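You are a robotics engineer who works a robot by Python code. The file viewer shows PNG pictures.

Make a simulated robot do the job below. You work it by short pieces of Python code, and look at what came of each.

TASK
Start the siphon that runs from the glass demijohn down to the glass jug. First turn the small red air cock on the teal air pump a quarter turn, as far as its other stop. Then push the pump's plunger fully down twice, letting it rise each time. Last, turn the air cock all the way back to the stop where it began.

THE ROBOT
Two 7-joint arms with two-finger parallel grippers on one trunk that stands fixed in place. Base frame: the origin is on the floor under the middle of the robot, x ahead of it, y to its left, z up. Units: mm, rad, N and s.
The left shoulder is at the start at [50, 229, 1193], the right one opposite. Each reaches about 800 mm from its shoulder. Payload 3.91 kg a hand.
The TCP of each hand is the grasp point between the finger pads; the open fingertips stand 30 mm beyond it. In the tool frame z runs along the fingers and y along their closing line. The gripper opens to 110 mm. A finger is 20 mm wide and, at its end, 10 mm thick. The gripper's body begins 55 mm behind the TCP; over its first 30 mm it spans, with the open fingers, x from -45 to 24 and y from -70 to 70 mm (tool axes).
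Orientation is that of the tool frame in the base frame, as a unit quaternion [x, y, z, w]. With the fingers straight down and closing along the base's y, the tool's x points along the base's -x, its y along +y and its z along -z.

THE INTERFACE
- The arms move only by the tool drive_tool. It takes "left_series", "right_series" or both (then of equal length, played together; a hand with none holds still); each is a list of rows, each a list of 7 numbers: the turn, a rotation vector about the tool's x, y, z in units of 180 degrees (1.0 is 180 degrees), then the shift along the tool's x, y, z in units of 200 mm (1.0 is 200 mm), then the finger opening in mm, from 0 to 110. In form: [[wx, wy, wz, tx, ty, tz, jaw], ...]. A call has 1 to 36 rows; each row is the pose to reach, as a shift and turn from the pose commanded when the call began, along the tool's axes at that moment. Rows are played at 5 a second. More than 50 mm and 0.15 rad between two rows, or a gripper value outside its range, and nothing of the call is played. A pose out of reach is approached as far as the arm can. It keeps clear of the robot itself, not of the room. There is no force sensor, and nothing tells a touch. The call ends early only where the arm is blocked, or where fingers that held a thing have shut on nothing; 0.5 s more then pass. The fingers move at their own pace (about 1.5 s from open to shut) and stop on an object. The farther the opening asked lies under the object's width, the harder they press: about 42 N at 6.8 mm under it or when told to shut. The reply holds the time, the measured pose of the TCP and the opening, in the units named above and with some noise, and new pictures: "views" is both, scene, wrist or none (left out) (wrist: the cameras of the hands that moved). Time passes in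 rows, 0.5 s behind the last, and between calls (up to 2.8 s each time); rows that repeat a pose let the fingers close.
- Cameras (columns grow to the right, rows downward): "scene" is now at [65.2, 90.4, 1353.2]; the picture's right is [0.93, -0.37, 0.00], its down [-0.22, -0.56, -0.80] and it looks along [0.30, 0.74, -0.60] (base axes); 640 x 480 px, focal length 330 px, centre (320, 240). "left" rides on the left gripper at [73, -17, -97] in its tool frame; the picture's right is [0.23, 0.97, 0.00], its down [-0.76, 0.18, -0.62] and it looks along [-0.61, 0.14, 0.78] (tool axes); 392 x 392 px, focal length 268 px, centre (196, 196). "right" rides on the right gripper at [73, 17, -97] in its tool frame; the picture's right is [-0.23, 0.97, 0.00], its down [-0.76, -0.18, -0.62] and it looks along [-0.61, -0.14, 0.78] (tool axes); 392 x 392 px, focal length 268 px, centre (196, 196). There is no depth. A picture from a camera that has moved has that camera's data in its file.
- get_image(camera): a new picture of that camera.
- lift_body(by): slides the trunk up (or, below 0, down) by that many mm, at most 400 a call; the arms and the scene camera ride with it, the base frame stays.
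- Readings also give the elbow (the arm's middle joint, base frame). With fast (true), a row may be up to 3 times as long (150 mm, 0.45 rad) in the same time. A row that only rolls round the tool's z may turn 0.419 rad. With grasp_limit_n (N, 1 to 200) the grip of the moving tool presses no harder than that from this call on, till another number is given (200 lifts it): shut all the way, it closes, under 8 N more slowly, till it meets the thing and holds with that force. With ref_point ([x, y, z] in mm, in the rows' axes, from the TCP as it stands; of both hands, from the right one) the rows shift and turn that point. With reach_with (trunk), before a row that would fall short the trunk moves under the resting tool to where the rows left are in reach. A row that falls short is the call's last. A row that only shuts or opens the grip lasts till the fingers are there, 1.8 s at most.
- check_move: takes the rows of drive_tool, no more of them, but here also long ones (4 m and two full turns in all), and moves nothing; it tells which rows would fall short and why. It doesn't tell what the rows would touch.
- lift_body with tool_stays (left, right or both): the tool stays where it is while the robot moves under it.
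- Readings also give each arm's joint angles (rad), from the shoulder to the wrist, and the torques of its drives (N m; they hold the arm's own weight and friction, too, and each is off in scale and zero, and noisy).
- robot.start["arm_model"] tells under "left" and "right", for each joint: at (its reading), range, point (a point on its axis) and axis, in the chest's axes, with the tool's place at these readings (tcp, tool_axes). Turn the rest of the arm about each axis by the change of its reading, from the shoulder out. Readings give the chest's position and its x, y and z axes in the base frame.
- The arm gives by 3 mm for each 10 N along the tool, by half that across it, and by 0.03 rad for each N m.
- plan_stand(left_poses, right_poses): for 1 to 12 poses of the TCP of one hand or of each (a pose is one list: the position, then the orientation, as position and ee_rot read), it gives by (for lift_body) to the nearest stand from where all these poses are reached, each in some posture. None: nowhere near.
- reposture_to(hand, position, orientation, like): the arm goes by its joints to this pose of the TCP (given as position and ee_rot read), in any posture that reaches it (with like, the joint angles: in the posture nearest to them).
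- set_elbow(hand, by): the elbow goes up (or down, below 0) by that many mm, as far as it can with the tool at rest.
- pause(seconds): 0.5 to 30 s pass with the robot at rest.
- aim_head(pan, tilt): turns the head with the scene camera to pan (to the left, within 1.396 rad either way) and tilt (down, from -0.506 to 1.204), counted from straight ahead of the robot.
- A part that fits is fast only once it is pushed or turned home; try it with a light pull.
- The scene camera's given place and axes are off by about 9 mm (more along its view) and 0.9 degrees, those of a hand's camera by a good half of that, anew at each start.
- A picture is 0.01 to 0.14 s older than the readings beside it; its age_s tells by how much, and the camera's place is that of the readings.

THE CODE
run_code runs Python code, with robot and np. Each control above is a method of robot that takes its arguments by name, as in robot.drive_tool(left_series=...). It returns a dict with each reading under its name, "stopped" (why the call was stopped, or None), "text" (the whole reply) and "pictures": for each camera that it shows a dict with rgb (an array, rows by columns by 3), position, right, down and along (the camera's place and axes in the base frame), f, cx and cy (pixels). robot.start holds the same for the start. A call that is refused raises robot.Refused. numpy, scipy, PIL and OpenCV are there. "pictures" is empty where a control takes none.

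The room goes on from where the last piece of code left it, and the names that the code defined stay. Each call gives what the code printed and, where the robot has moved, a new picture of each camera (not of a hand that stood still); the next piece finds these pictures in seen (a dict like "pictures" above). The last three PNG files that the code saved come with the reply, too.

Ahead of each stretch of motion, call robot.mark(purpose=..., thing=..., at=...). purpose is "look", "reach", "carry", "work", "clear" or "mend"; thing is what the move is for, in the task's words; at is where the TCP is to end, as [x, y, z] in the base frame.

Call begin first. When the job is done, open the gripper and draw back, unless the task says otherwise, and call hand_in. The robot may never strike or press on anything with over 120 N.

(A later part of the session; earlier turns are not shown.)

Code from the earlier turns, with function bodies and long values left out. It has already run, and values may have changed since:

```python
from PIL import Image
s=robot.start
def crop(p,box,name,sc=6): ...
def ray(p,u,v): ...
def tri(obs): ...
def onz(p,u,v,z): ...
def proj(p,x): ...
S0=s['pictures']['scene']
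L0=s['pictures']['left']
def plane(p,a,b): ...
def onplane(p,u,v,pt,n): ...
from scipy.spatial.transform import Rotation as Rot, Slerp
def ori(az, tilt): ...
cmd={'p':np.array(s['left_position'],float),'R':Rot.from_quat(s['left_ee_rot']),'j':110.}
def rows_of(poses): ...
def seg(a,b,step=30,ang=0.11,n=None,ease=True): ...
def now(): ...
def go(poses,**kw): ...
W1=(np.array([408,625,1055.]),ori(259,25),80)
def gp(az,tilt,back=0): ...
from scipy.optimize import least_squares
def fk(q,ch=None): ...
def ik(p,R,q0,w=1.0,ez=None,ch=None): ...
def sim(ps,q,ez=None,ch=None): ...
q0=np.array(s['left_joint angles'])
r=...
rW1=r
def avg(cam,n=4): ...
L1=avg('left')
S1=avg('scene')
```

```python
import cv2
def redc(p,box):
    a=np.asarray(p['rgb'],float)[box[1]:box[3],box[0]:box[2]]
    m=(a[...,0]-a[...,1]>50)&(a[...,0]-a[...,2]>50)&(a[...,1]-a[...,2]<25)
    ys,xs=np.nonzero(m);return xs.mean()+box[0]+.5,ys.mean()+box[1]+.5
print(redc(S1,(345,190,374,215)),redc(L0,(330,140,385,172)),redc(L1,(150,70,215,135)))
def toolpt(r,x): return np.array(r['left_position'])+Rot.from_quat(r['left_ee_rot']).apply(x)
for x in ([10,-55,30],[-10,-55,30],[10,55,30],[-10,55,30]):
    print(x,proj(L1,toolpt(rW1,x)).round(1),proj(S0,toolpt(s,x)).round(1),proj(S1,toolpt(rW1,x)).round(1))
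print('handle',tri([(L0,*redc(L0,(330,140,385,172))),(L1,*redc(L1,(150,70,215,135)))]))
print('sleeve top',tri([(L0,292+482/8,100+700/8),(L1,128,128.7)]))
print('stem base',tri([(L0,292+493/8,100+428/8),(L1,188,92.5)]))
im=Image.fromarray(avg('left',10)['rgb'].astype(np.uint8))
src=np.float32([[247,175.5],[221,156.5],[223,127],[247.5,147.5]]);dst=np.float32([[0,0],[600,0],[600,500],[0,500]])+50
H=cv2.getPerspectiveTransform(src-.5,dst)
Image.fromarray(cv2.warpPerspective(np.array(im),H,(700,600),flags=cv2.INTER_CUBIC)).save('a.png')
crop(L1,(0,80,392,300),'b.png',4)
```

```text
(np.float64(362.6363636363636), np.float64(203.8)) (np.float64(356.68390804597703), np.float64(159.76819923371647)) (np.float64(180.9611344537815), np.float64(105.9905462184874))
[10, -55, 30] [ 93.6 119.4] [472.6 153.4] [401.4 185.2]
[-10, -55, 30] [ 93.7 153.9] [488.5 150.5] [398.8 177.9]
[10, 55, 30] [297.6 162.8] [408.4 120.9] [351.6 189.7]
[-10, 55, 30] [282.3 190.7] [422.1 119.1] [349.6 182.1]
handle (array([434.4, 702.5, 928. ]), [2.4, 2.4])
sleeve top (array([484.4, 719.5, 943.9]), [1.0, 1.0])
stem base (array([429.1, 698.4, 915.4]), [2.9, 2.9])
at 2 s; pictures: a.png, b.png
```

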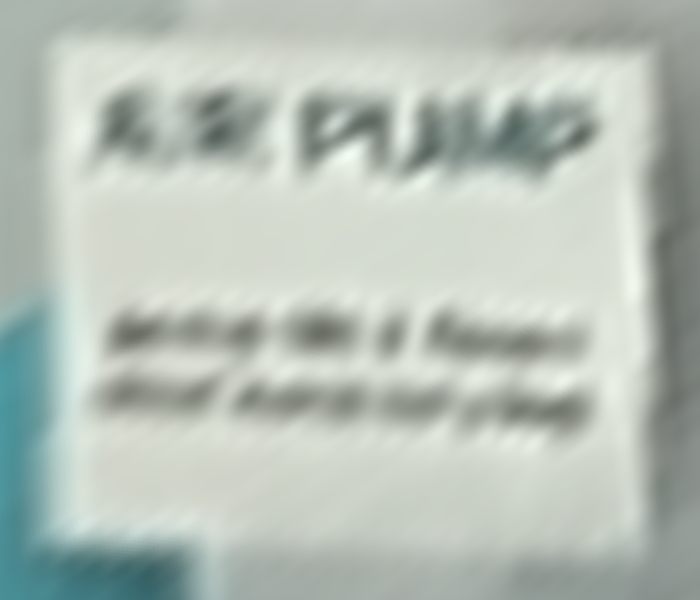

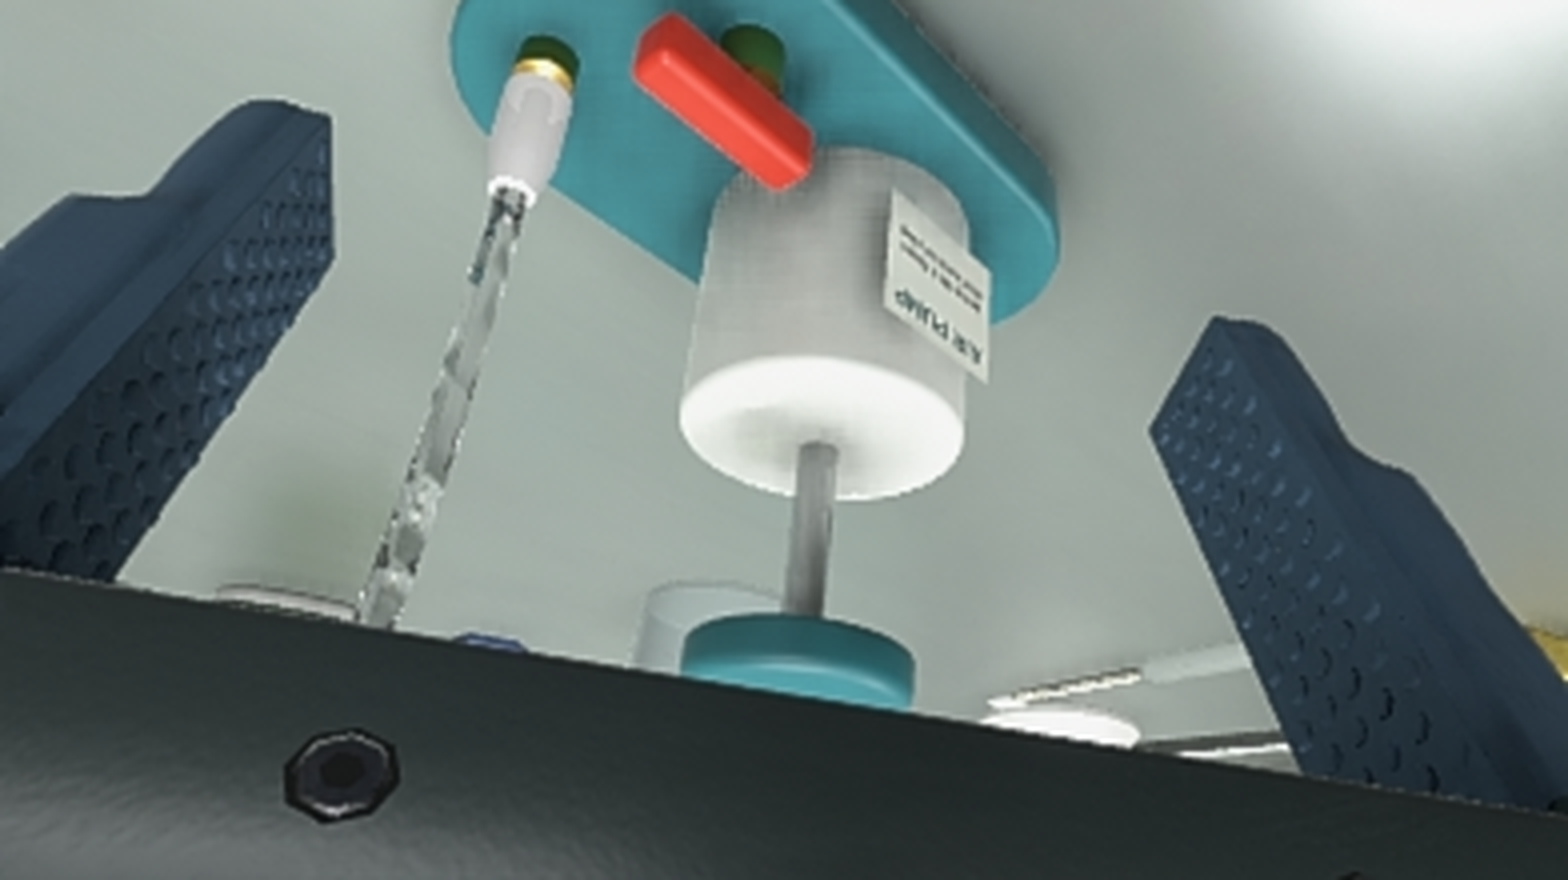

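```python
def corr(p,d):
    M=np.c_[p['right'],p['down'],p['along']];q=dict(p)
    q['position']=np.array(p['position'])+M@d[:3]
    M2=M@Rot.from_rotvec(d[3:6]).as_matrix();q['right'],q['down'],q['along']=M2.T
    return q
known=[('L',L1,toolpt(rW1,[10,-55,30]),(82.5,109),1.5),('L',L1,toolpt(rW1,[-10,-55,30]),(83.5,145),1.5),
('L',L1,toolpt(rW1,[10,55,30]),(304,159.3),1.5),('L',L1,toolpt(rW1,[-10,55,30]),(287.5,187.5),1.5),
('S',S0,toolpt(s,[10,-55,30]),(463.6,155),1),('S',S0,toolpt(s,[10,55,30]),(400.6,121.6),1),('S',S0,toolpt(s,[-10,55,30]),(413,120),1),
('S',S1,toolpt(rW1,[10,55,30]),(346.7,188.3),1),('S',S1,toolpt(rW1,[10,-55,30]),(395.8,183.7),1)]
pts={'handle':[('S',S1,(362.7,203.7),.5),('L',L0,(356.8,159.9),.5),('L',L1,(180.9,105.7),.7)],
'sleeve':[('S',S1,(377.1,191.3),.7),('L',L0,(352.3,187.5),.7),('L',L1,(128,128.7),.7)],
'ring':[('S',S1,(375.6,203.0),.7),('L',L0,(343.5,176.7),.7),('L',L1,(135.6,100.5),1)],
'stem':[('S',S1,(360.4,210),.7),('L',L0,(353.6,153.5),.7),('L',L1,(188,92.5),.7)],
'cyltop':[('S',S1,(342.3,179.3),.5),('L',L1,(205.6,186.3),.7)],
'label':[('S',S1,(344.3,204),.7),('L',L0,(381.7,142.7),.7),('L',L1,(223,127),.7)],
}
names=list(pts)
def ba():
    global names
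    names=list(pts)
    x0=np.r_[np.zeros(12),np.concatenate([tri([(p,*uv) for c,p,uv,w in pts[n]])[0] for n in names])]
    def f(x):
        D={'S':x[:6],'L':x[6:12]}
        r=[x[:6]/[5,5,9,.01,.01,.01],x[6:12]/[3.5,3.5,7,.007,.007,.007]]
        for c,p,X,uv,w in known: r.append((proj(corr(p,D[c]),X)-uv)/w)
        for i,n in enumerate(names):
            for c,p,uv,w in pts[n]: r.append((proj(corr(p,D[c]),x[12+3*i:15+3*i])-uv)/w)
        return np.concatenate(r)
    r=least_squares(f,x0,x_scale='jac');x=r.x;sd=np.sqrt(np.diag(np.linalg.inv(r.jac.T@r.jac)))
    print('S',x[:3].round(1),np.degrees(x[3:6]).round(2),'L',x[6:9].round(1),np.degrees(x[9:12]).round(2));print(r.fun.round(1))
    P={n:x[12+3*i:15+3*i] for i,n in enumerate(names)}
    for i,n in enumerate(names): print(n,P[n].round(1),sd[12+3*i:15+3*i].round(1))
    return x[:6],x[6:12],P
dS,dL,P=ba()
l1=corr(L1,dL);l0=corr(L0,dL);s1=corr(S1,dS)
zt=P['handle'][2]+6
cs=[onz(l1,110+u/10,60+v/10,zt) for u,v in [(480,390),(565,340),(915,635),(845,685)]]
print(cs,np.mean(cs,0))
def ang(a,b): d=b-a;return round(np.degrees(np.arctan2(d[1],d[0])),1),round(np.linalg.norm(d),1)
print(ang(cs[0],cs[3]),ang(cs[1],cs[2]),ang(cs[0],cs[1]))
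zb=P['stem'][2]
print('base back edge',ang(onz(l1,137.5,126,zb),onz(l1,172,150,zb)),'front',ang(onz(l1,200,72,zb),onz(l1,258,131.5,zb)))
for z in (880,890,900):print(z,'edge S',onz(s1,330,248,z),onz(s1,636,328,z),'L',onz(l0,50,229,z),onz(l0,390,46,z))
```

```text
S [ 4.7 -3.2 -3.3] [-0.46  0.51  0.14] L [-0.4  2.5 10.8] [ 0.41  0.54 -0.39]
[ 0.9 -0.6 -0.4 -0.8  0.9  0.2 -0.1  0.7  1.5  1.   1.3 -1.   0.6 -0.5
  0.3  1.1 -0.3 -0.6 -0.7  0.7 -0.7 -0.3  0.1 -0.   1.3 -0.3 -0.5  0.4
 -0.1  0.5 -0.2  0.3 -0.4  0.   0.   0.4 -0.1 -0.5  0.2 -0.3 -0.2 -0.2
  0.2 -0.5  0.9  0.2 -0.  -0.8  0.3 -0.1  0.  -0.4 -0.1  0.1  0.2  1.1
 -0.1  0.6 -0.3 -0.9  0.2 -0.  -0.1 -0.4]
handle [429.8 693.6 939.5] [0.9 3.1 3.2]
sleeve [471.6 701.2 962.7] [2.1 4.9 4.3]
ring [471.7 700.7 929.8] [2.3 5.  5.1]
stem [425.7 693.6 922.9] [0.9 3.4 3.8]
cyltop [402.  754.6 980.7] [0.8 3.9 2.5]
label [391.6 718.  935.8] [0.7 2.9 2.9]
[array([447.3, 682.6, 945.5]), array([440. , 676.7, 945.5]), array([411.3, 705.8, 945.5]), array([417.3, 713. , 945.5])] [428.975 694.525 945.5  ]
(np.float64(134.6), np.float64(42.7)) (np.float64(134.6), np.float64(40.9)) (np.float64(-141.1), np.float64(9.4))
base back edge (np.float64(133.9), np.float64(49.4)) front (np.float64(134.3), np.float64(87.2))
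880 edge S [317.7 632.6 880. ] [731.4 221.  880. ] L [805.9 127.2 880. ] [263.4 670.9 880. ]
890 edge S [312.5 621.2 890. ] [717.5 218.2 890. ] L [794.3 132.2 890. ] [263.4 664.3 890. ]
900 edge S [307.3 609.8 900. ] [703.7 215.4 900. ] L [782.7 137.2 900. ] [263.3 657.7 900. ]
at 2 s; pictures: none, as the robot has not moved
```

```python
C=np.array([429.5,694,939.5]);AZ=134.5
U=np.array([np.cos(np.radians(AZ)),np.sin(np.radians(AZ)),0]);V=np.array([U[1],-U[0],0]);Z=np.array([0,0,1.])
TILT=48;LEAN=8;TIP=np.array([-2.,0,-1.5])
def gpose(turn=0,back=0,jaw=22,dv=0):
    R=Rot.from_rotvec(-U*np.radians(LEAN))*ori(AZ+180,TILT)
    off=U*TIP[0]+V*(TIP[1]+dv)+Z*TIP[2]-R.apply([0,0,30+back])
    T=Rot.from_rotvec(Z*np.radians(turn))
    return (C+T.apply(off),T*R,jaw)
ps=[gpose(0,45),gpose(0,0),gpose(-45),gpose(-92),gpose(-92,50)]
print(robot.check_move(left_series=rows_of(ps))['text'])
sim(ps,np.array(rW1['left_joint angles']))
```

```text
every row is in reach
[ 1.19  0.78 -0.88  0.6   0.26 -1.85  2.01] 0.0 elbow [ 268.  436. 1121.] wrist [ 551.  535. 1114.]
[ 1.13  0.82 -0.86  0.57  0.29 -1.76  2.01] 0.0 elbow [ 256.  444. 1110.] wrist [ 531.  562. 1084.]
[ 0.69  1.34 -0.85  1.46  0.55 -1.4   1.84] 0.0 elbow [ 112.  527. 1137.] wrist [ 408.  529. 1084.]
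[ 0.47  1.75 -1.02  1.58  0.78 -0.41  1.42] 0.0 elbow [  40.  536. 1233.] wrist [ 294.  597. 1084.]
[ 0.53  1.91 -1.09  1.78  0.74 -0.43  1.54] 0.0 elbow [  12.  526. 1274.] wrist [ 263.  576. 1117.]
at 2 s; pictures: scene
```

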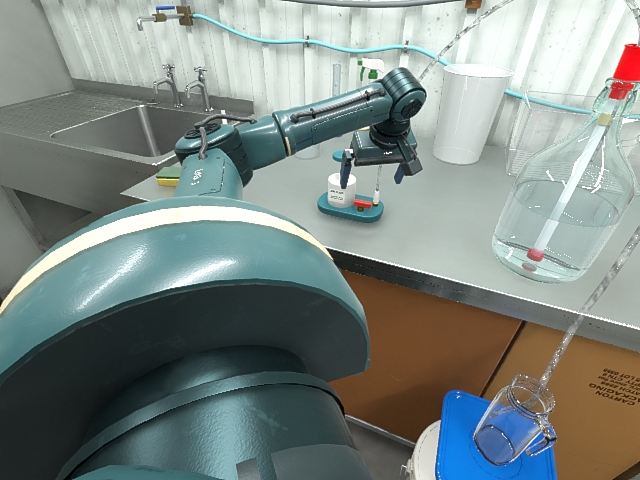

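```python
g=gpose(0,45)
robot.mark(purpose='reach',thing='red air cock',at=g[0].tolist())
ps=seg(now(),g,ang=0.105)
ps=[(p,R,max(22,110-30*(i+1))) for i,(p,R,j) in enumerate(ps)]
rP=go(ps)
L2=avg('left');S2=avg('scene')
crop(L2,(90,40,310,260),'a.png',5)
crop(S2,(310,100,490,240),'b.png',6)
```

```text
stopped None pos [463.9, 647.9, 987.3] err [-1.1 -0.  -0.4] rot err deg [-0.17 -0.08  0.24] jaw 22.0
 q [1.169, 0.785, -0.822, 0.627, 0.229, -1.871, 2.0] tau [16.89, 3.97, 2.04, 2.64, -0.59, -0.34, 0.0] elbow [267.3, 440.8, 1112.9] chest [-1.7, -1.0, 1194.1]
at 5 s; pictures: scene, left, a.png, b.png
```

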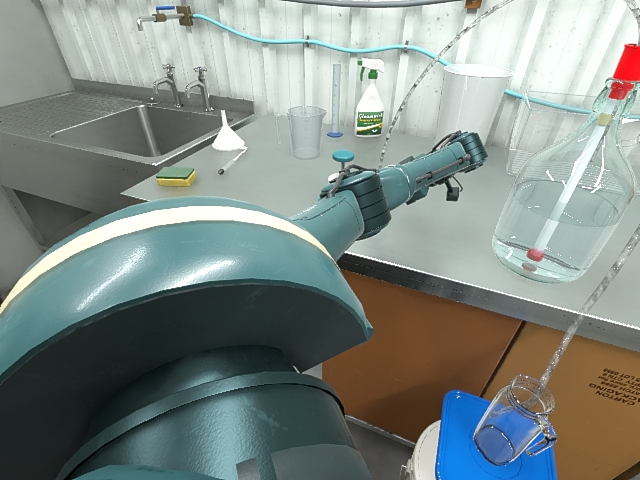

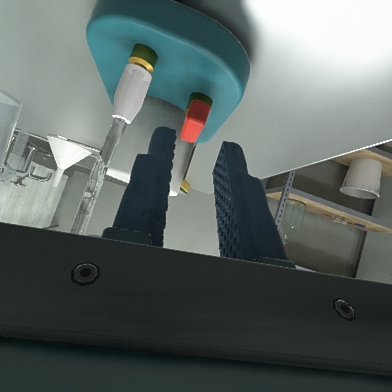

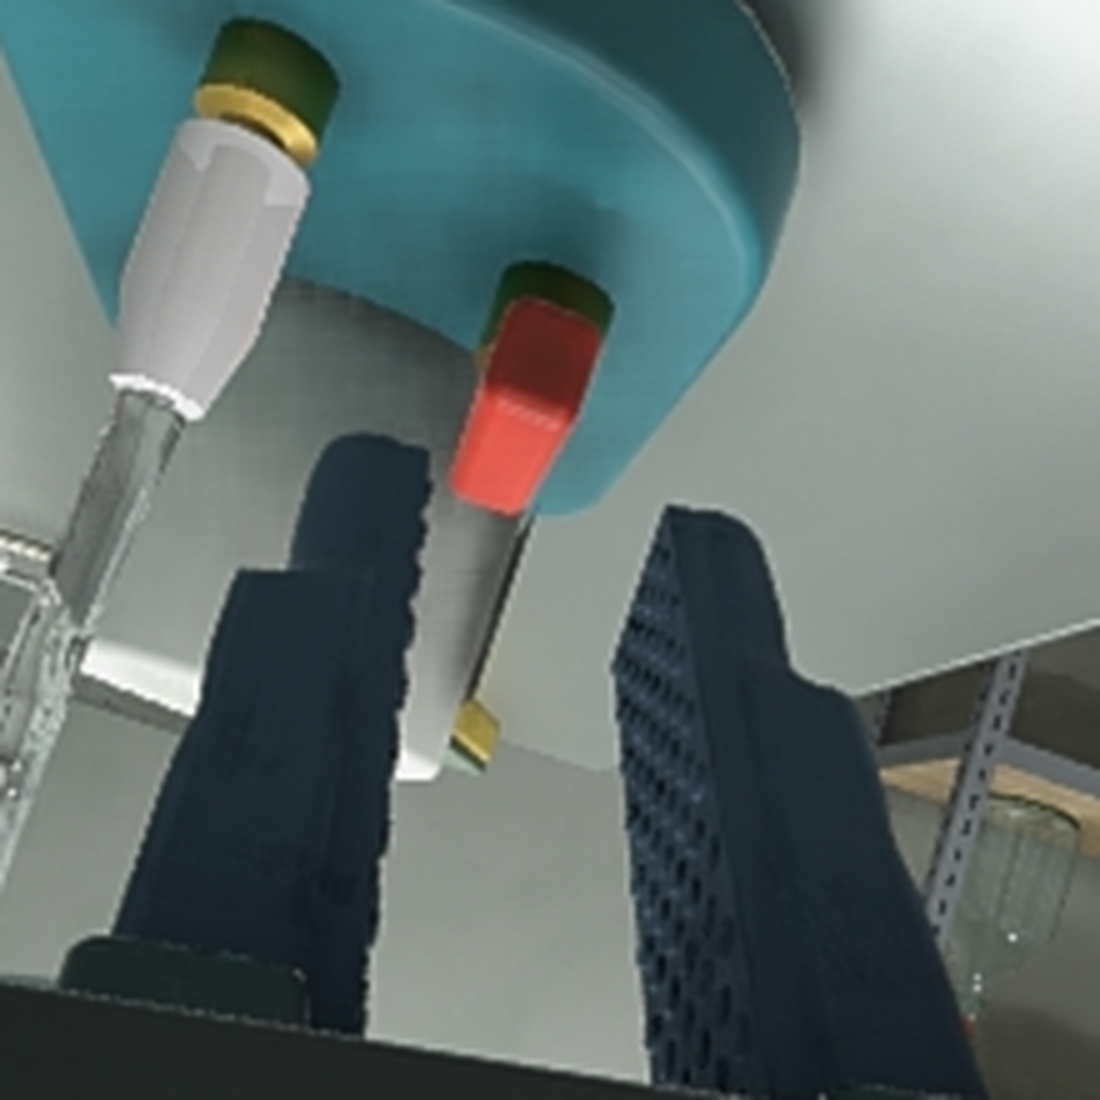

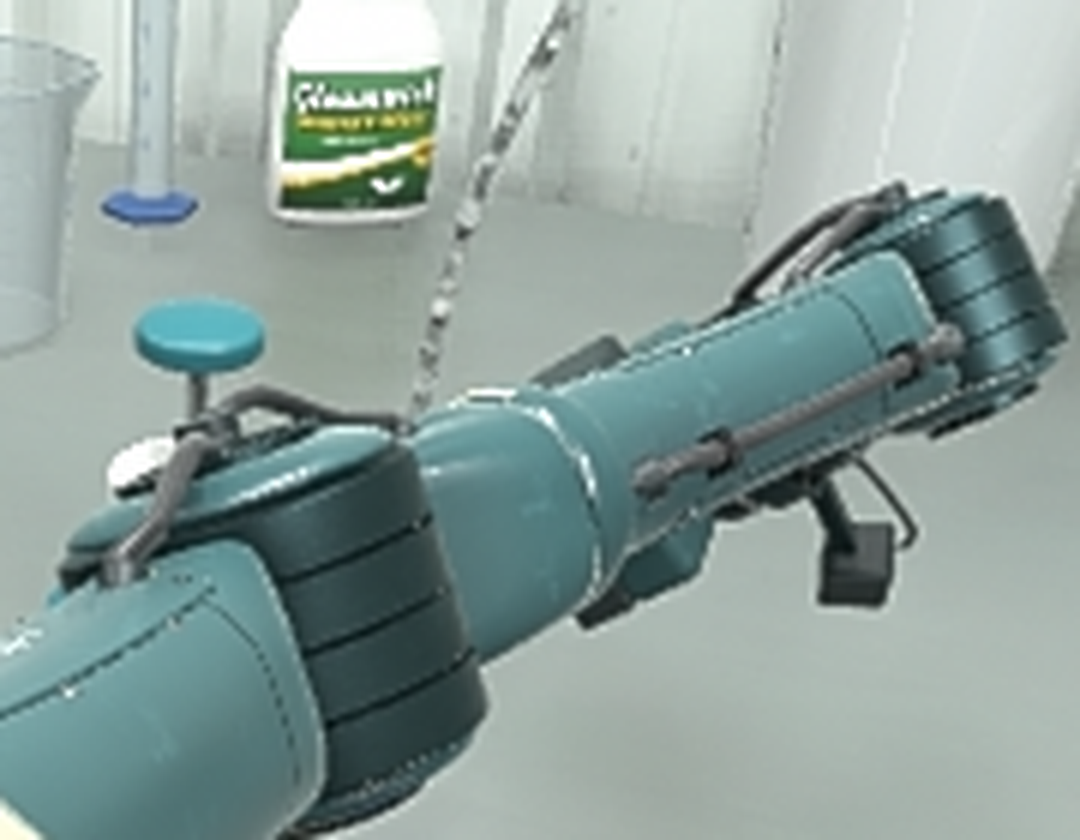

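```python
known+=[('L',L2,toolpt(rP,[10,-11,30]),(175.6,130.4),1.5),('L',L2,toolpt(rP,[10,11,30]),(223.6,141.4),1.5),('L',L2,toolpt(rP,[-10,11,30]),(212.4,173),1.5)]
pts['sleeve'].append(('L',L2,(121.4,120),1))
pts['nearface']=[('L',L2,(199,111),.8),('L',L1,(163.5,91.2),.7),('L',L0,(344.3,165.2),.7)]
pts['neartop']=[('L',L2,(195.4,121.4),.8),('L',L1,(162.5,96.2),.7)]
pts['fartop']=[('L',L2,(187.4,141),.8),('L',L1,(198,125.8),.7)]
dS,dL,P=ba()
def pf(x): d=np.array(x)-C;return np.array([d@U,d@V,d[2]]).round(1)
for n in P: print(n,pf(P[n]))
print(ang(P['neartop'],P['fartop']))
l2=corr(L2,dL);s2=corr(S2,dS);l1=corr(L1,dL)
for uv in [(192.4,99),(211,104),(187,118),(204,125)]:print('face',pf(onplane(l2,*uv,P['nearface'],U)))
print('stem foot',pf(onplane(l2,201.5,93,C-7*U,U)))
for uv in [(105,160),(92,200),(78,228)]: print('hose',pf(onplane(l2,*uv,P['sleeve'],U)))
for uv in [(111,190),(96,232)]: print('hose1',pf(onplane(l1,*uv,P['sleeve'],V)))
for x in ([-24,-50,-55],[-24,-50,-80],[-45,0,-55],[-45,0,-85],[-45,-50,-55],[24,50,-55]): print(x,((proj(s2,toolpt(rP,x))-[310,100])*6).round())
```

```text
S [ 4.8 -3.5 -3.8] [-0.5   0.47  0.17] L [-0.8  2.4 11.1] [ 0.44  0.61 -0.37]
[ 1.  -0.7 -0.4 -0.9  0.8  0.3 -0.2  0.7  1.6  1.1  1.5 -0.9  0.7 -0.4
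  0.3  1.3  0.1 -0.5 -0.3  0.9 -0.8 -0.3  0.1 -0.   1.4 -0.3 -0.4  0.3
  0.   0.4  1.7  0.1 -1.3 -0.7 -1.1  0.2 -0.2  0.4 -0.5  0.1  0.1  0.4
 -0.2 -0.5  0.3 -0.1 -0.3 -0.   0.2 -0.1  0.2 -0.5  0.8  0.2  0.  -0.8
  0.2  0.  -0.1 -0.4 -0.1  0.1  0.2  1.1 -0.1  0.6 -0.4 -0.9  0.1 -0.
 -0.1 -0.4 -0.3  0.2 -0.1 -0.5  0.4 -0.3  0.2 -0.1 -0.1  0.3 -0.3  0.2
  0.2 -0.4]
handle [430.  694.7 938.4] [0.8 2.6 2.7]
sleeve [472.4 702.9 961.2] [0.6 0.8 0.6]
ring [472.2 701.9 928.4] [2.1 4.4 4.6]
stem [425.9 694.7 921.7] [0.8 2.9 3.3]
cyltop [402.1 755.5 979.9] [0.7 3.7 2.2]
label [391.6 719.  934.8] [0.6 2.6 2.5]
nearface [443.5 678.8 940. ] [0.5 0.6 0.6]
neartop [443.3 678.8 946.2] [0.6 0.6 0.6]
fartop [414.2 707.2 946.8] [0.6 0.8 0.7]
handle [ 0.1  0.8 -1.1]
sleeve [-23.7  36.8  21.7]
ring [-24.3  36.  -11.1]
stem [  3.   -2.1 -17.8]
cyltop [63.1 23.6 40.4]
label [44.4 -9.5 -4.7]
nearface [-20.6  -0.7   0.5]
neartop [-20.5  -0.8   6.7]
fartop [20.2 -1.7  7.3]
(np.float64(135.7), np.float64(40.8))
face [-20.6   5.   -4.9]
face [-20.6  -6.   -6.2]
face [-20.6   4.4   6.7]
face [-20.6  -6.    7. ]
stem foot [ -7.    0.7 -17. ]
hose [-23.6  37.8  45. ]
hose [-23.6  36.9  66.8]
hose [-23.6  38.6  82.4]
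hose1 [-23.4  36.8  80.8]
hose1 [-25.8  36.9 114.4]
[-24, -50, -55] [575. 373.]
[-24, -50, -80] [632. 341.]
[-45, 0, -55] [510. 400.]
[-45, 0, -85] [580. 360.]
[-45, -50, -55] [542. 330.]
[24, 50, -55] [590. 623.]
at 5 s; pictures: none, as the robot has not moved
```

```python
C=np.array([429.0,693.3,940.]);AZ=134.8
U=np.array([np.cos(np.radians(AZ)),np.sin(np.radians(AZ)),0]);V=np.array([U[1],-U[0],0])
g=gpose(0,0);g=(g[0]+np.array([0.6,0,0.2]),g[1],22)
robot.mark(purpose='reach',thing='red air cock',at=g[0].tolist())
rG=go(seg(now(),g,n=5)+[(g[0],g[1],0)],grasp_limit_n=18)
L3=avg('left')
crop(L3,(0,0,392,300),'a.png',3)
l3=corr(L3,dL)
for n in P: print(n,(proj(l3,P[n])*3).round())
```

```text
stopped None pos [445.4, 674.4, 959.5] err [0.7 0.3 0.9] rot err deg [-0.43  0.    0.15] jaw 13.2
 q [1.114, 0.812, -0.801, 0.574, 0.239, -1.777, 1.997] tau [15.97, 3.88, 1.65, 2.26, -0.58, -0.41, 0.03] elbow [259.3, 441.0, 1108.1] chest [-1.6, -1.0, 1194.2]
handle [581. 453.]
sleeve [305. 481.]
ring [391. 259.]
stem [622. 375.]
cyltop [396. 640.]
label [597. 496.]
nearface [610. 435.]
neartop [598. 475.]
fartop [563. 519.]
at 7 s; pictures: scene, left, a.png
```

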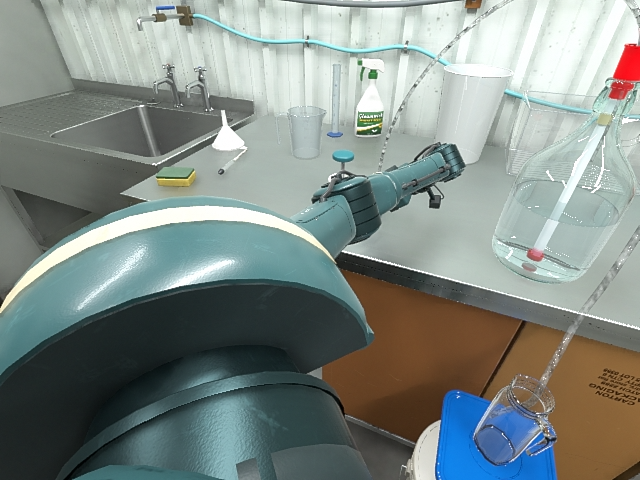

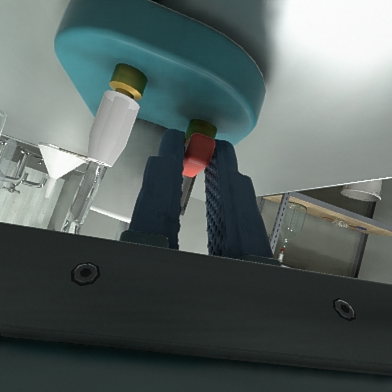

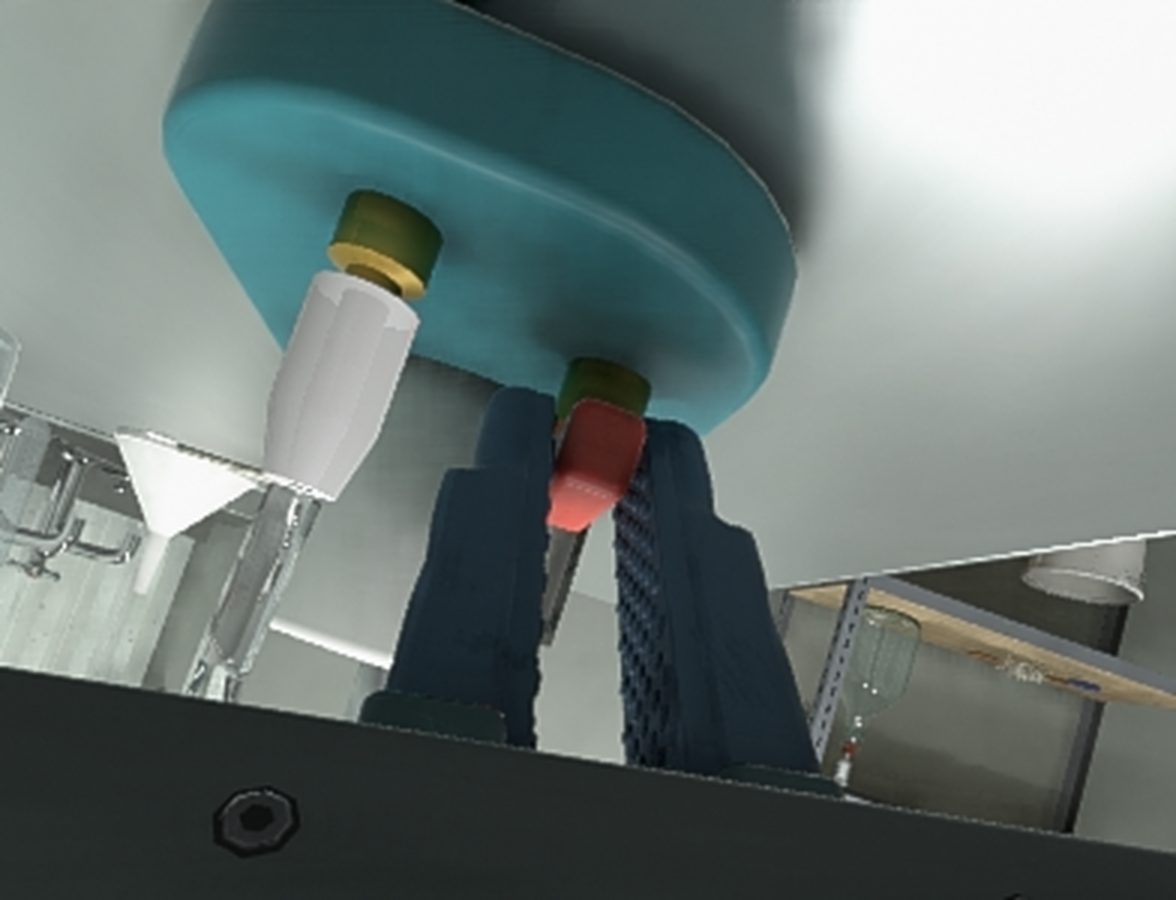

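```python
G0=now()
def tpose(a,jaw=0,back=0,dc=np.zeros(3)):
    T=Rot.from_rotvec(Z*np.radians(a));R=T*G0[1]
    return (C+T.apply(G0[0]-C)-R.apply([0,0,back])+dc,R,jaw)
robot.mark(purpose='work',thing='red air cock',at=tpose(-90)[0].tolist())
rT=go([tpose(a) for a in (-2,-5,-8)])
L4=avg('left')
from PIL import ImageDraw
def overlay(p,name,turn=0,box=(0,0,392,300),sc=3,d=None):
    l=corr(p,dL if d is None else d)
    im=Image.fromarray(np.asarray(p['rgb']).astype(np.uint8)).crop(box);im=im.resize((im.width*sc,im.height*sc),Image.LANCZOS);dr=ImageDraw.Draw(im)
    f=lambda x:tuple((proj(l,x)-box[:2])*sc)
    for n in ('sleeve','ring'):
        u,v=f(P[n]);dr.ellipse([u-3,v-3,u+3,v+3],fill='blue')
    T=Rot.from_rotvec(Z*np.radians(turn))
    cs={(a,b,c):C+T.apply(a*21*U+b*5.5*V+c*6.5*Z) for a in(-1,1) for b in(-1,1) for c in(-1,1)}
    for k in cs:
        for m in cs:
            if k<m and sum(i!=j for i,j in zip(k,m))==1: dr.line([f(cs[k]),f(cs[m])],fill='yellow')
    im.save(name)
overlay(L3,'b.png',0);overlay(L4,'a.png',-8)
```

```text
stopped None pos [442.1, 670.3, 957.7] err [ 0.2 -1.8 -0.9] rot err deg [-0.23  0.07 -0.05] jaw 13.0
 q [0.983, 0.922, -0.773, 0.848, 0.295, -1.796, 1.967] tau [15.56, 5.37, 2.83, 2.37, -0.38, -0.2, 0.02] elbow [222.3, 468.9, 1095.3] chest [-1.5, -1.1, 1194.1]
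at 8 s; pictures: scene, left, b.png, a.png
```

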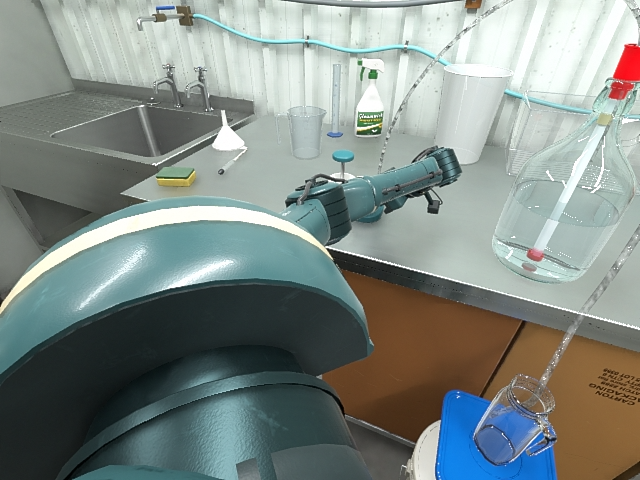

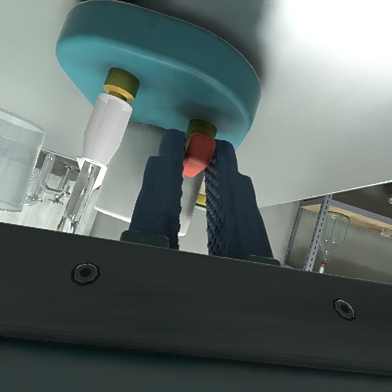

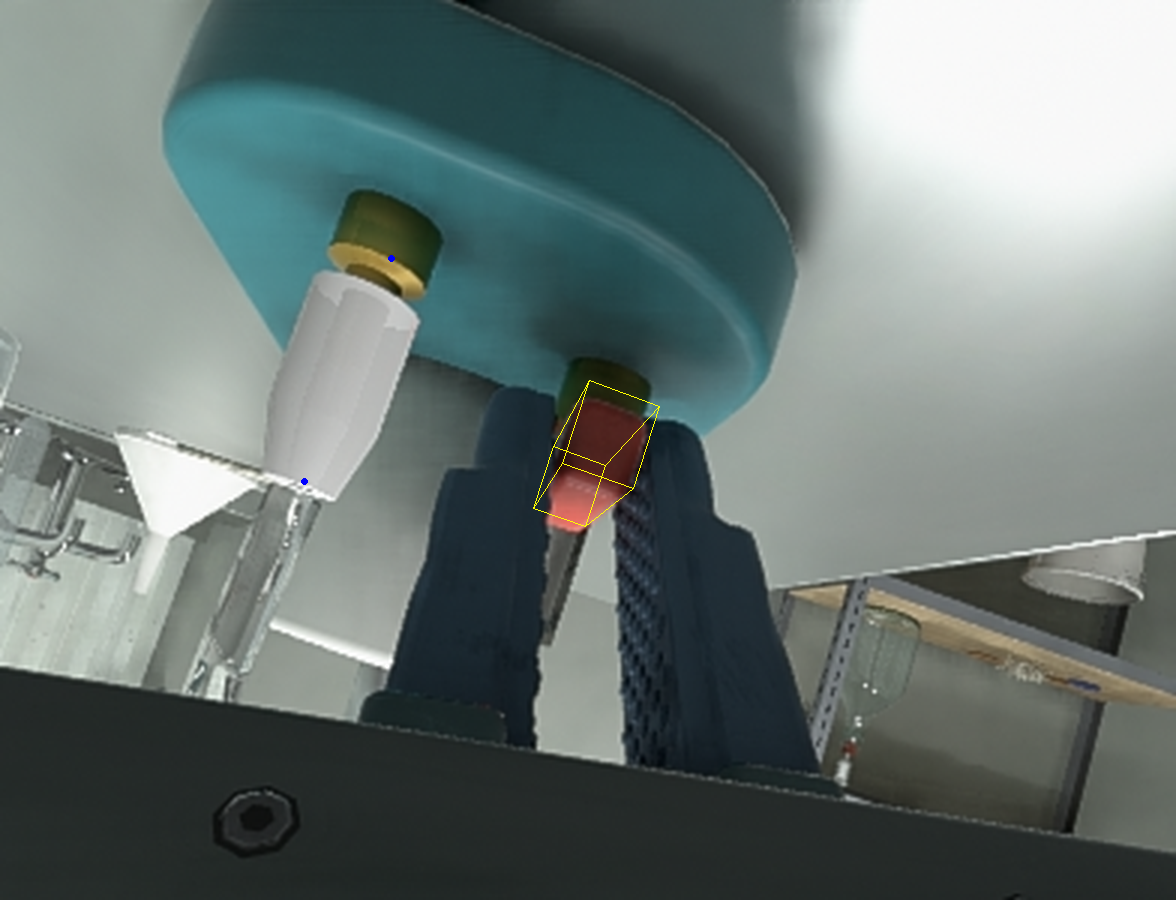

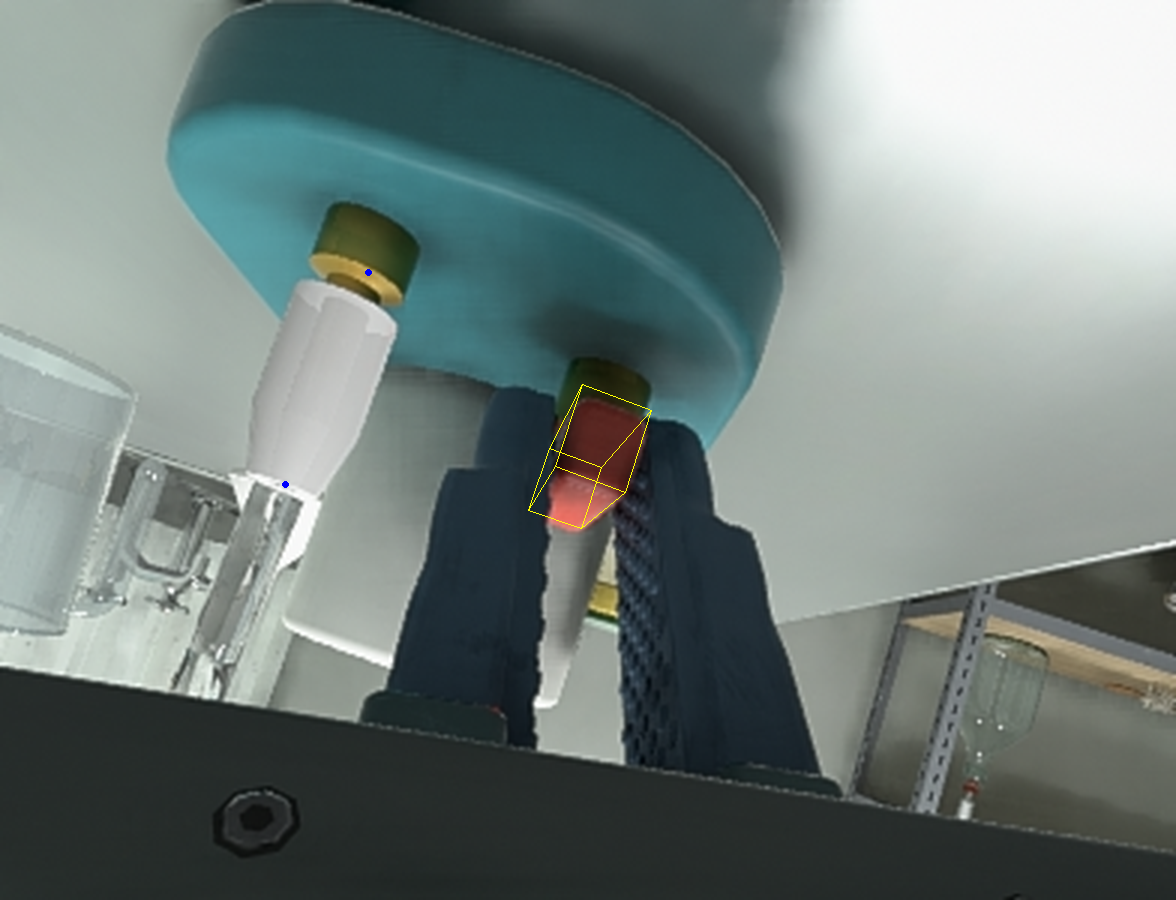

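```python
angs=[-12,-18,-25,-32,-39,-46,-53,-60,-67,-74,-80,-85,-89,-91.5,-93]
rT=go([tpose(a) for a in angs])
L5=avg('left');S5=avg('scene')
overlay(L5,'a.png',-90)
crop(S5,(290,120,420,240),'b.png',8)
```

```text
stopped None pos [407.4, 676.8, 959.1] err [-1.6 -1.8  0.5] rot err deg [0.14 0.28 0.53] jaw 13.9
 q [0.372, 1.782, -0.951, 1.609, 0.752, -0.398, 1.489] tau [7.47, 10.34, 4.66, -1.2, -0.4, 1.26, -0.08] elbow [41.3, 534.8, 1242.0] chest [0.1, 0.4, 1192.5]
at 12 s; pictures: scene, left, a.png, b.png
```

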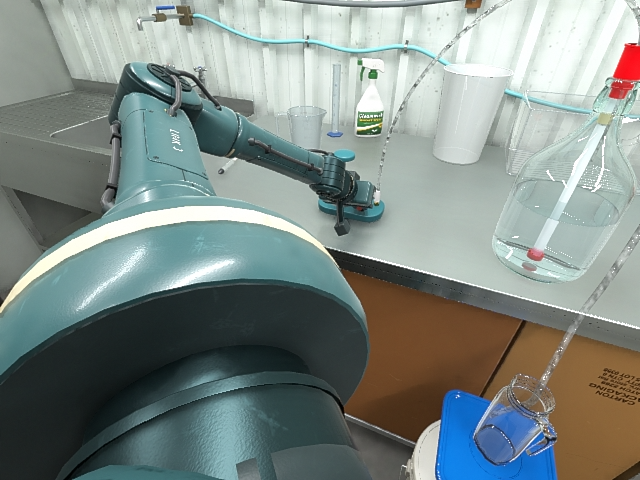

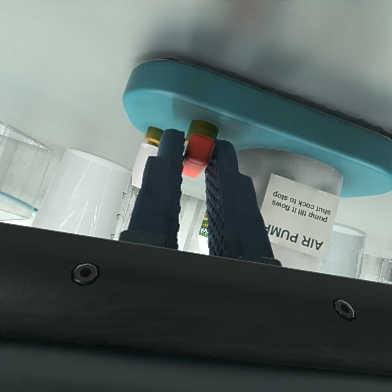

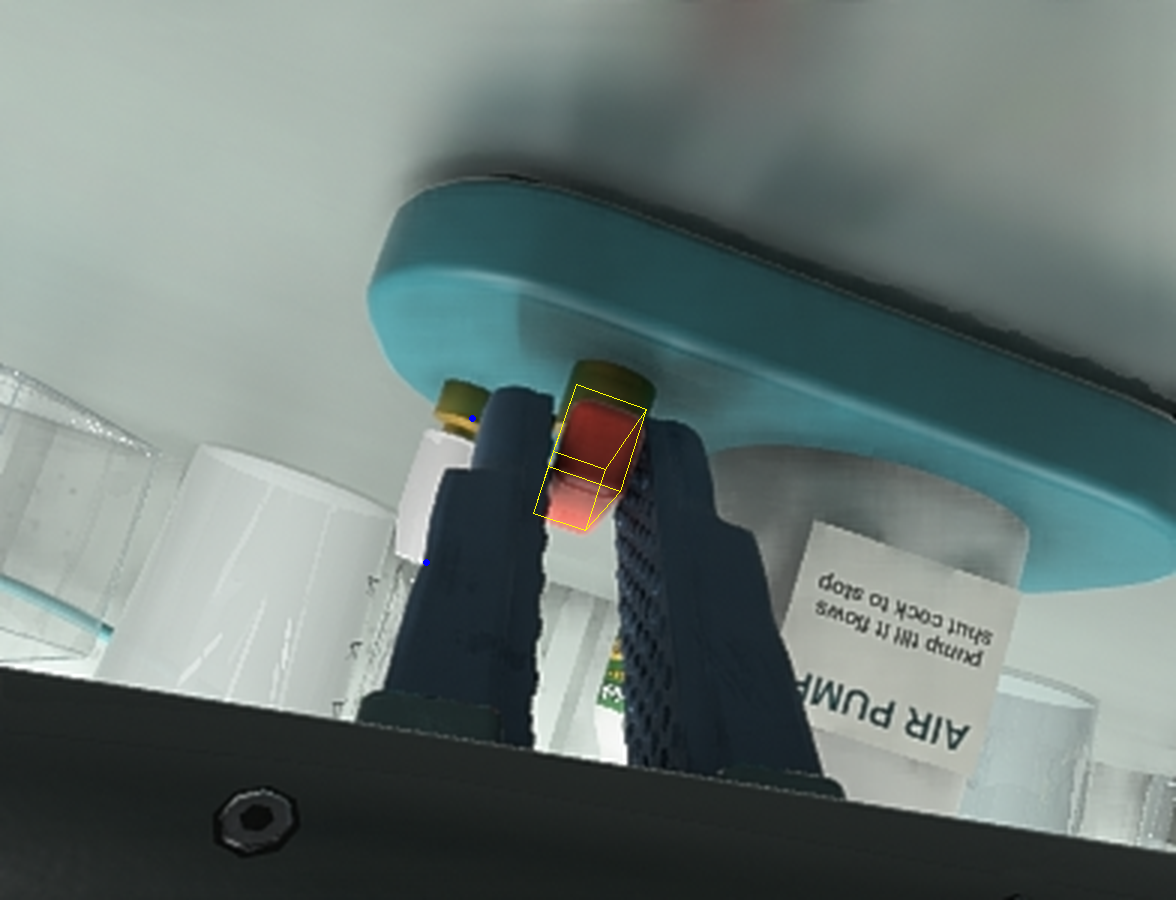

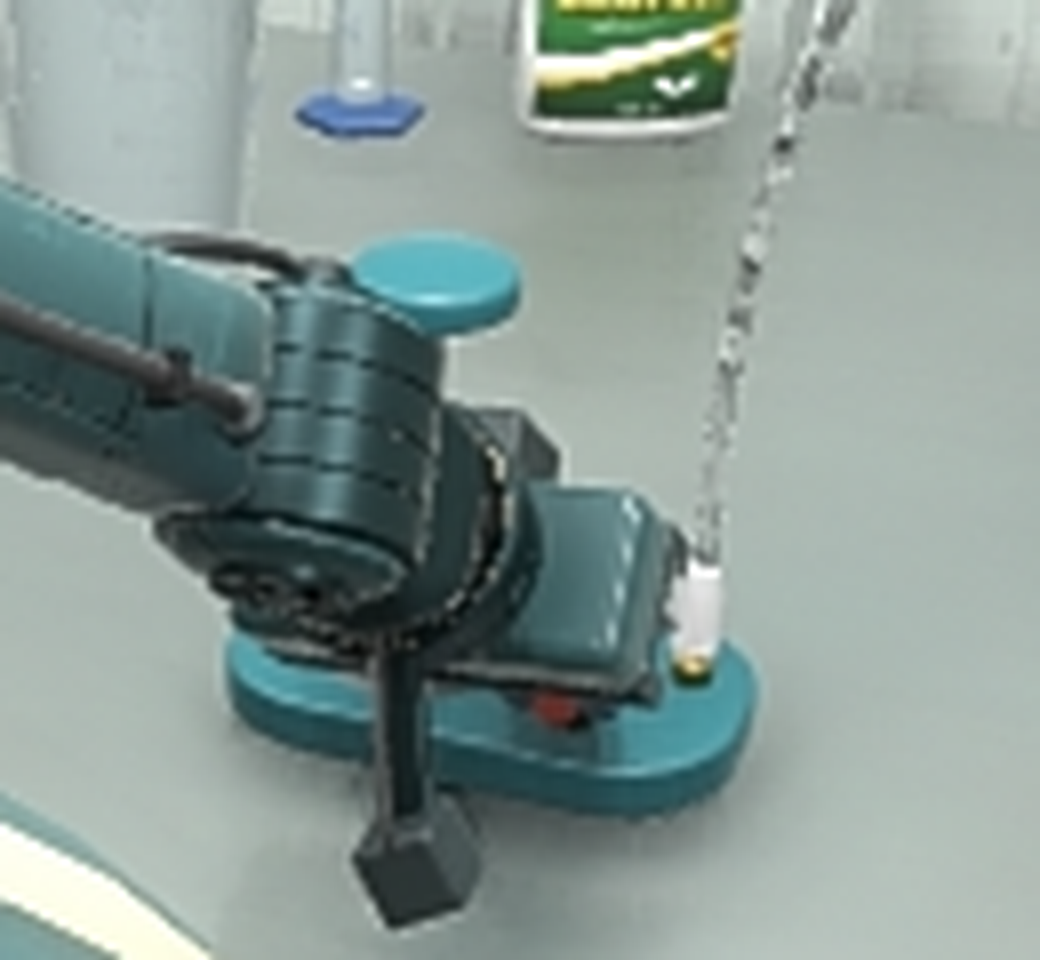

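```python
l5=corr(L5,dL);s5=corr(S5,dS);s1=corr(S1,dS)
print(rT['chest axes'],S5['position'],S5['along'],S1['position'],S1['along'])
def edgepts(p,a,b,n=20,half=4,fn=None):
    from scipy.ndimage import map_coordinates as mc
    A=np.asarray(p['rgb'],float);I=fn(A) if fn else A.mean(2)
    a=np.array(a,float);b=np.array(b,float);d=(b-a)/np.linalg.norm(b-a);nn=np.array([-d[1],d[0]]);out=[]
    for t in np.linspace(0,1,n):
        ss=np.arange(-half,half+.01,.1);q=a+(b-a)*t+ss[:,None]*nn
        v=mc(I,[q[:,1]-.5,q[:,0]-.5],order=3);out.append(q[np.argmax(np.abs(np.gradient(v)))])
    return np.array(out)
def linedir(l,uv,z):
    X=np.array([onz(l,*q,z) for q in uv])[:,:2];m=X.mean(0);w=np.linalg.svd(X-m);d=w[2][0]
    return round(np.degrees(np.arctan2(d[1],d[0]))%180,1),m.round(1),w[1].round(1)
teal=lambda A:A[...,2]-A[...,0]
print('base edge now',linedir(l5,edgepts(L5,(205,66.5),(370,128.5),fn=lambda A:A[...,2]-1.0*A[...,0]),908))
print('base edge before',linedir(l1,edgepts(L1,(205,60),(255,116),fn=teal),908))
ims=[Image.fromarray(p['rgb'].astype(np.uint8)).crop((165,110,235,190)).resize((560,640),Image.LANCZOS) for p in (L4,L5)]
o=Image.new('RGB',(1120,640));o.paste(ims[0],(0,0));o.paste(ims[1],(560,0));o.save('a.png')
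ims=[Image.fromarray(p['rgb'].astype(np.uint8)).crop((310,140,390,230)).resize((640,720),Image.LANCZOS) for p in (S0,S5)]
o=Image.new('RGB',(1280,720));o.paste(ims[0],(0,0));o.paste(ims[1],(640,0));o.save('b.png')
print('label corner',proj(l5,P['label'])*3,'seen (816,520)',onz(l5,272,173.3,936.5),P['label'])
```

```text
[[1.0, 0.0, 0.0002], [0.0, 1.0, 0.0003], [-0.0002, -0.0003, 1.0]] [  65.    90.1 1352.4] [ 0.2958  0.7445 -0.5985] [  65.    90.4 1353.2] [ 0.2958  0.7443 -0.5987]
base edge now (np.float64(135.1), array([389.6, 698.2]), array([110.3,   0.8]))
base edge before (np.float64(135.0), array([388. , 698.2]), array([105.6,   0.5]))
label corner [847.93536534 515.17072296] seen (816,520) [396.5 718.2 936.5] [391.56548014 719.01163409 934.77107581]
at 12 s; pictures: a.png, b.png
```

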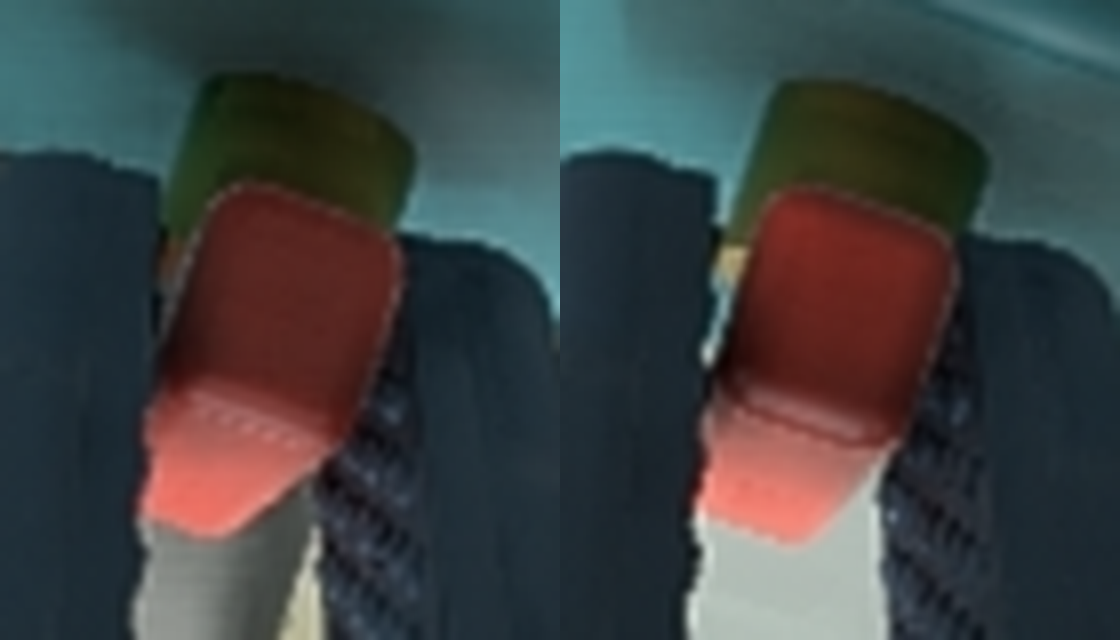

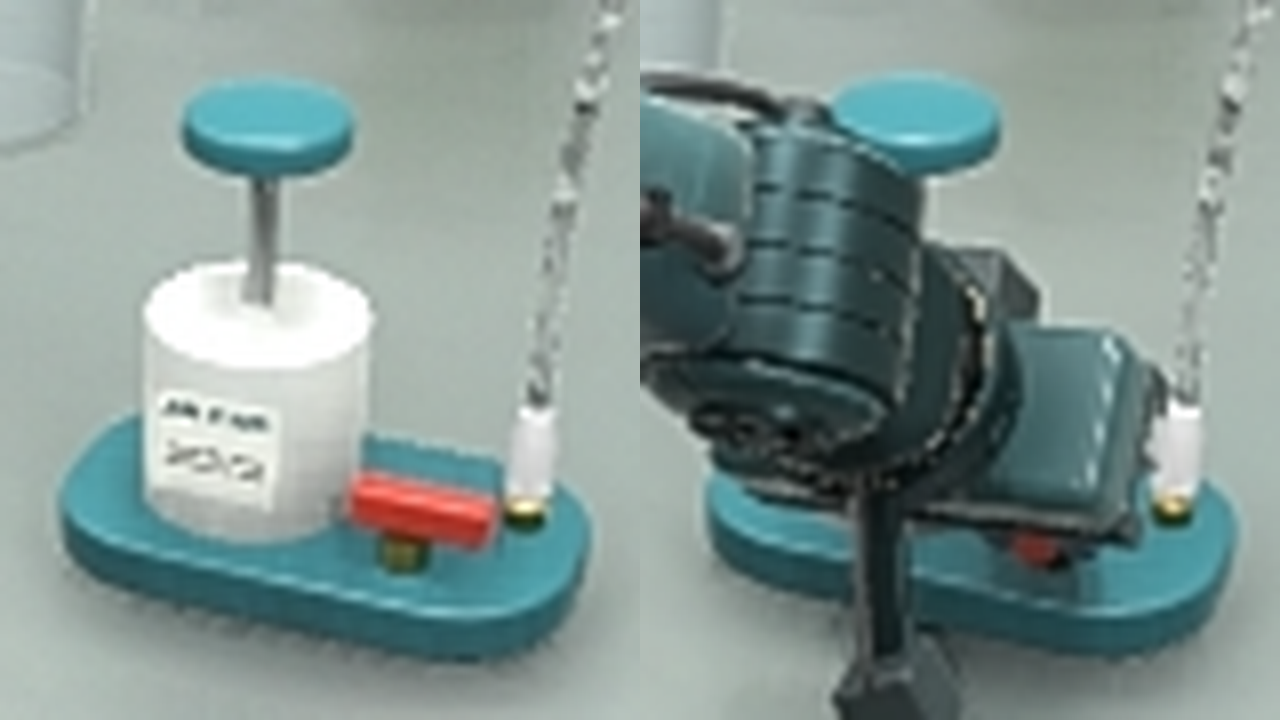

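```python
l1=corr(L1,dL)
ax=P['cyltop'];n1=ax-s1['position'];n1[2]=0;n1/=np.linalg.norm(n1);n2=ax-l1['position'];n2[2]=0;n2/=np.linalg.norm(n2)
print('knob top S',onplane(s1,343.6,154.0,ax,n1),'near top edge L',onplane(l1,199,246.5,ax-23*n2,n2),'near bottom edge',onplane(l1,200,234,ax-24.5*n2,n2))
print('knob sides',onplane(l1,170.6,245,ax,n2),onplane(l1,228.6,250,ax,n2))
from scipy.interpolate import CubicSpline
from scipy.spatial.transform import RotationSpline
def spline(wps,step=28,ang=0.1,n=None):
    d=[max(np.linalg.norm(b[0]-a[0])/step,(a[1].inv()*b[1]).magnitude()/ang) for a,b in zip(wps,wps[1:])]
    T=np.r_[0,np.cumsum(d)];n=n or int(np.ceil(T[-1]))
    cs=CubicSpline(T,[w[0] for w in wps],bc_type='natural');sl=Slerp(T,Rot.concatenate([w[1] for w in wps]));out=[]
    for i in range(1,n+1):
        t=i/n;t=min((0.5*t+0.5*(3*t*t-2*t**3)),1)*T[-1]
        out.append((cs(t),sl(t),float(np.interp(t,T,[w[2] for w in wps]))))
    return out
K=np.array([404,755.,1043.]);RK=ori(228,14)
def kpose(h,jaw=0): return (K+Z*h-RK.apply([8,0,30]),RK,jaw)
def tippose(u,v,z,R,j): return (np.r_[(C+u*U+v*V)[:2],z]-R.apply([0,0,30]),R,j)
way=[tpose(-92,24,25),tippose(14,-36,1020,ori(220,35),24),tippose(42,-6,1070,ori(225,21),4),kpose(14,4)]
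print(robot.check_move(left_series=rows_of(way+[kpose(-55)]))['text'])
sim(way+[kpose(-55)],np.array(rT['left_joint angles']))
ps=spline([(cmd['p'],cmd['R'],24)]+way)
for p,R,j in ps:
    t=p+R.apply([0,0,30]);print(pf(t),round(t[2]),round(np.linalg.norm((t-K)[:2])),round(j))
```

```text
knob top S [ 402.   755.6 1047.3] near top edge L [ 403.2  732.5 1047.3] near bottom edge [ 403.4  731.  1037.4]
knob sides [ 427.8  755.9 1041.4] [ 377.1  755.2 1040.8]
every row is in reach
[ 0.41  1.85 -1.    1.69  0.72 -0.41  1.56] 0.0 elbow [  31.  530. 1262.] wrist [ 278.  584. 1101.]
[ 0.32  1.99 -0.74  1.64  1.53 -0.68  0.75] 0.0 elbow [  27.  517. 1306.] wrist [ 297.  597. 1200.]
[-0.06  1.9  -0.16  1.18  1.83 -1.15  0.39] 0.0 elbow [  74.  522. 1290.] wrist [ 339.  663. 1275.]
[-0.83  2.04  0.24  0.58  2.25 -1.27  0.08] 0.0 elbow [ 167.  503. 1277.] wrist [ 374.  721. 1272.]
[-0.96  1.99  0.27  0.65  2.28 -1.12  0.1 ] 0.0 elbow [ 166.  509. 1253.] wrist [ 374.  721. 1203.]
[  1.9 -16.8  10.8] 951 73 24
[  4.7 -31.5  29.8] 970 81 24
[  8.7 -37.9  56.8] 997 83 24
[ 16.8 -34.1  89.2] 1029 75 21
[ 29.6 -22.3 117.9] 1058 58 12
[ 43.3  -3.8 130.3] 1070 35 4
[ 54.3  17.2 126.2] 1066 11 4
[ 61.8  33.5 118.9] 1059 8 4
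at 12 s; pictures: scene
```

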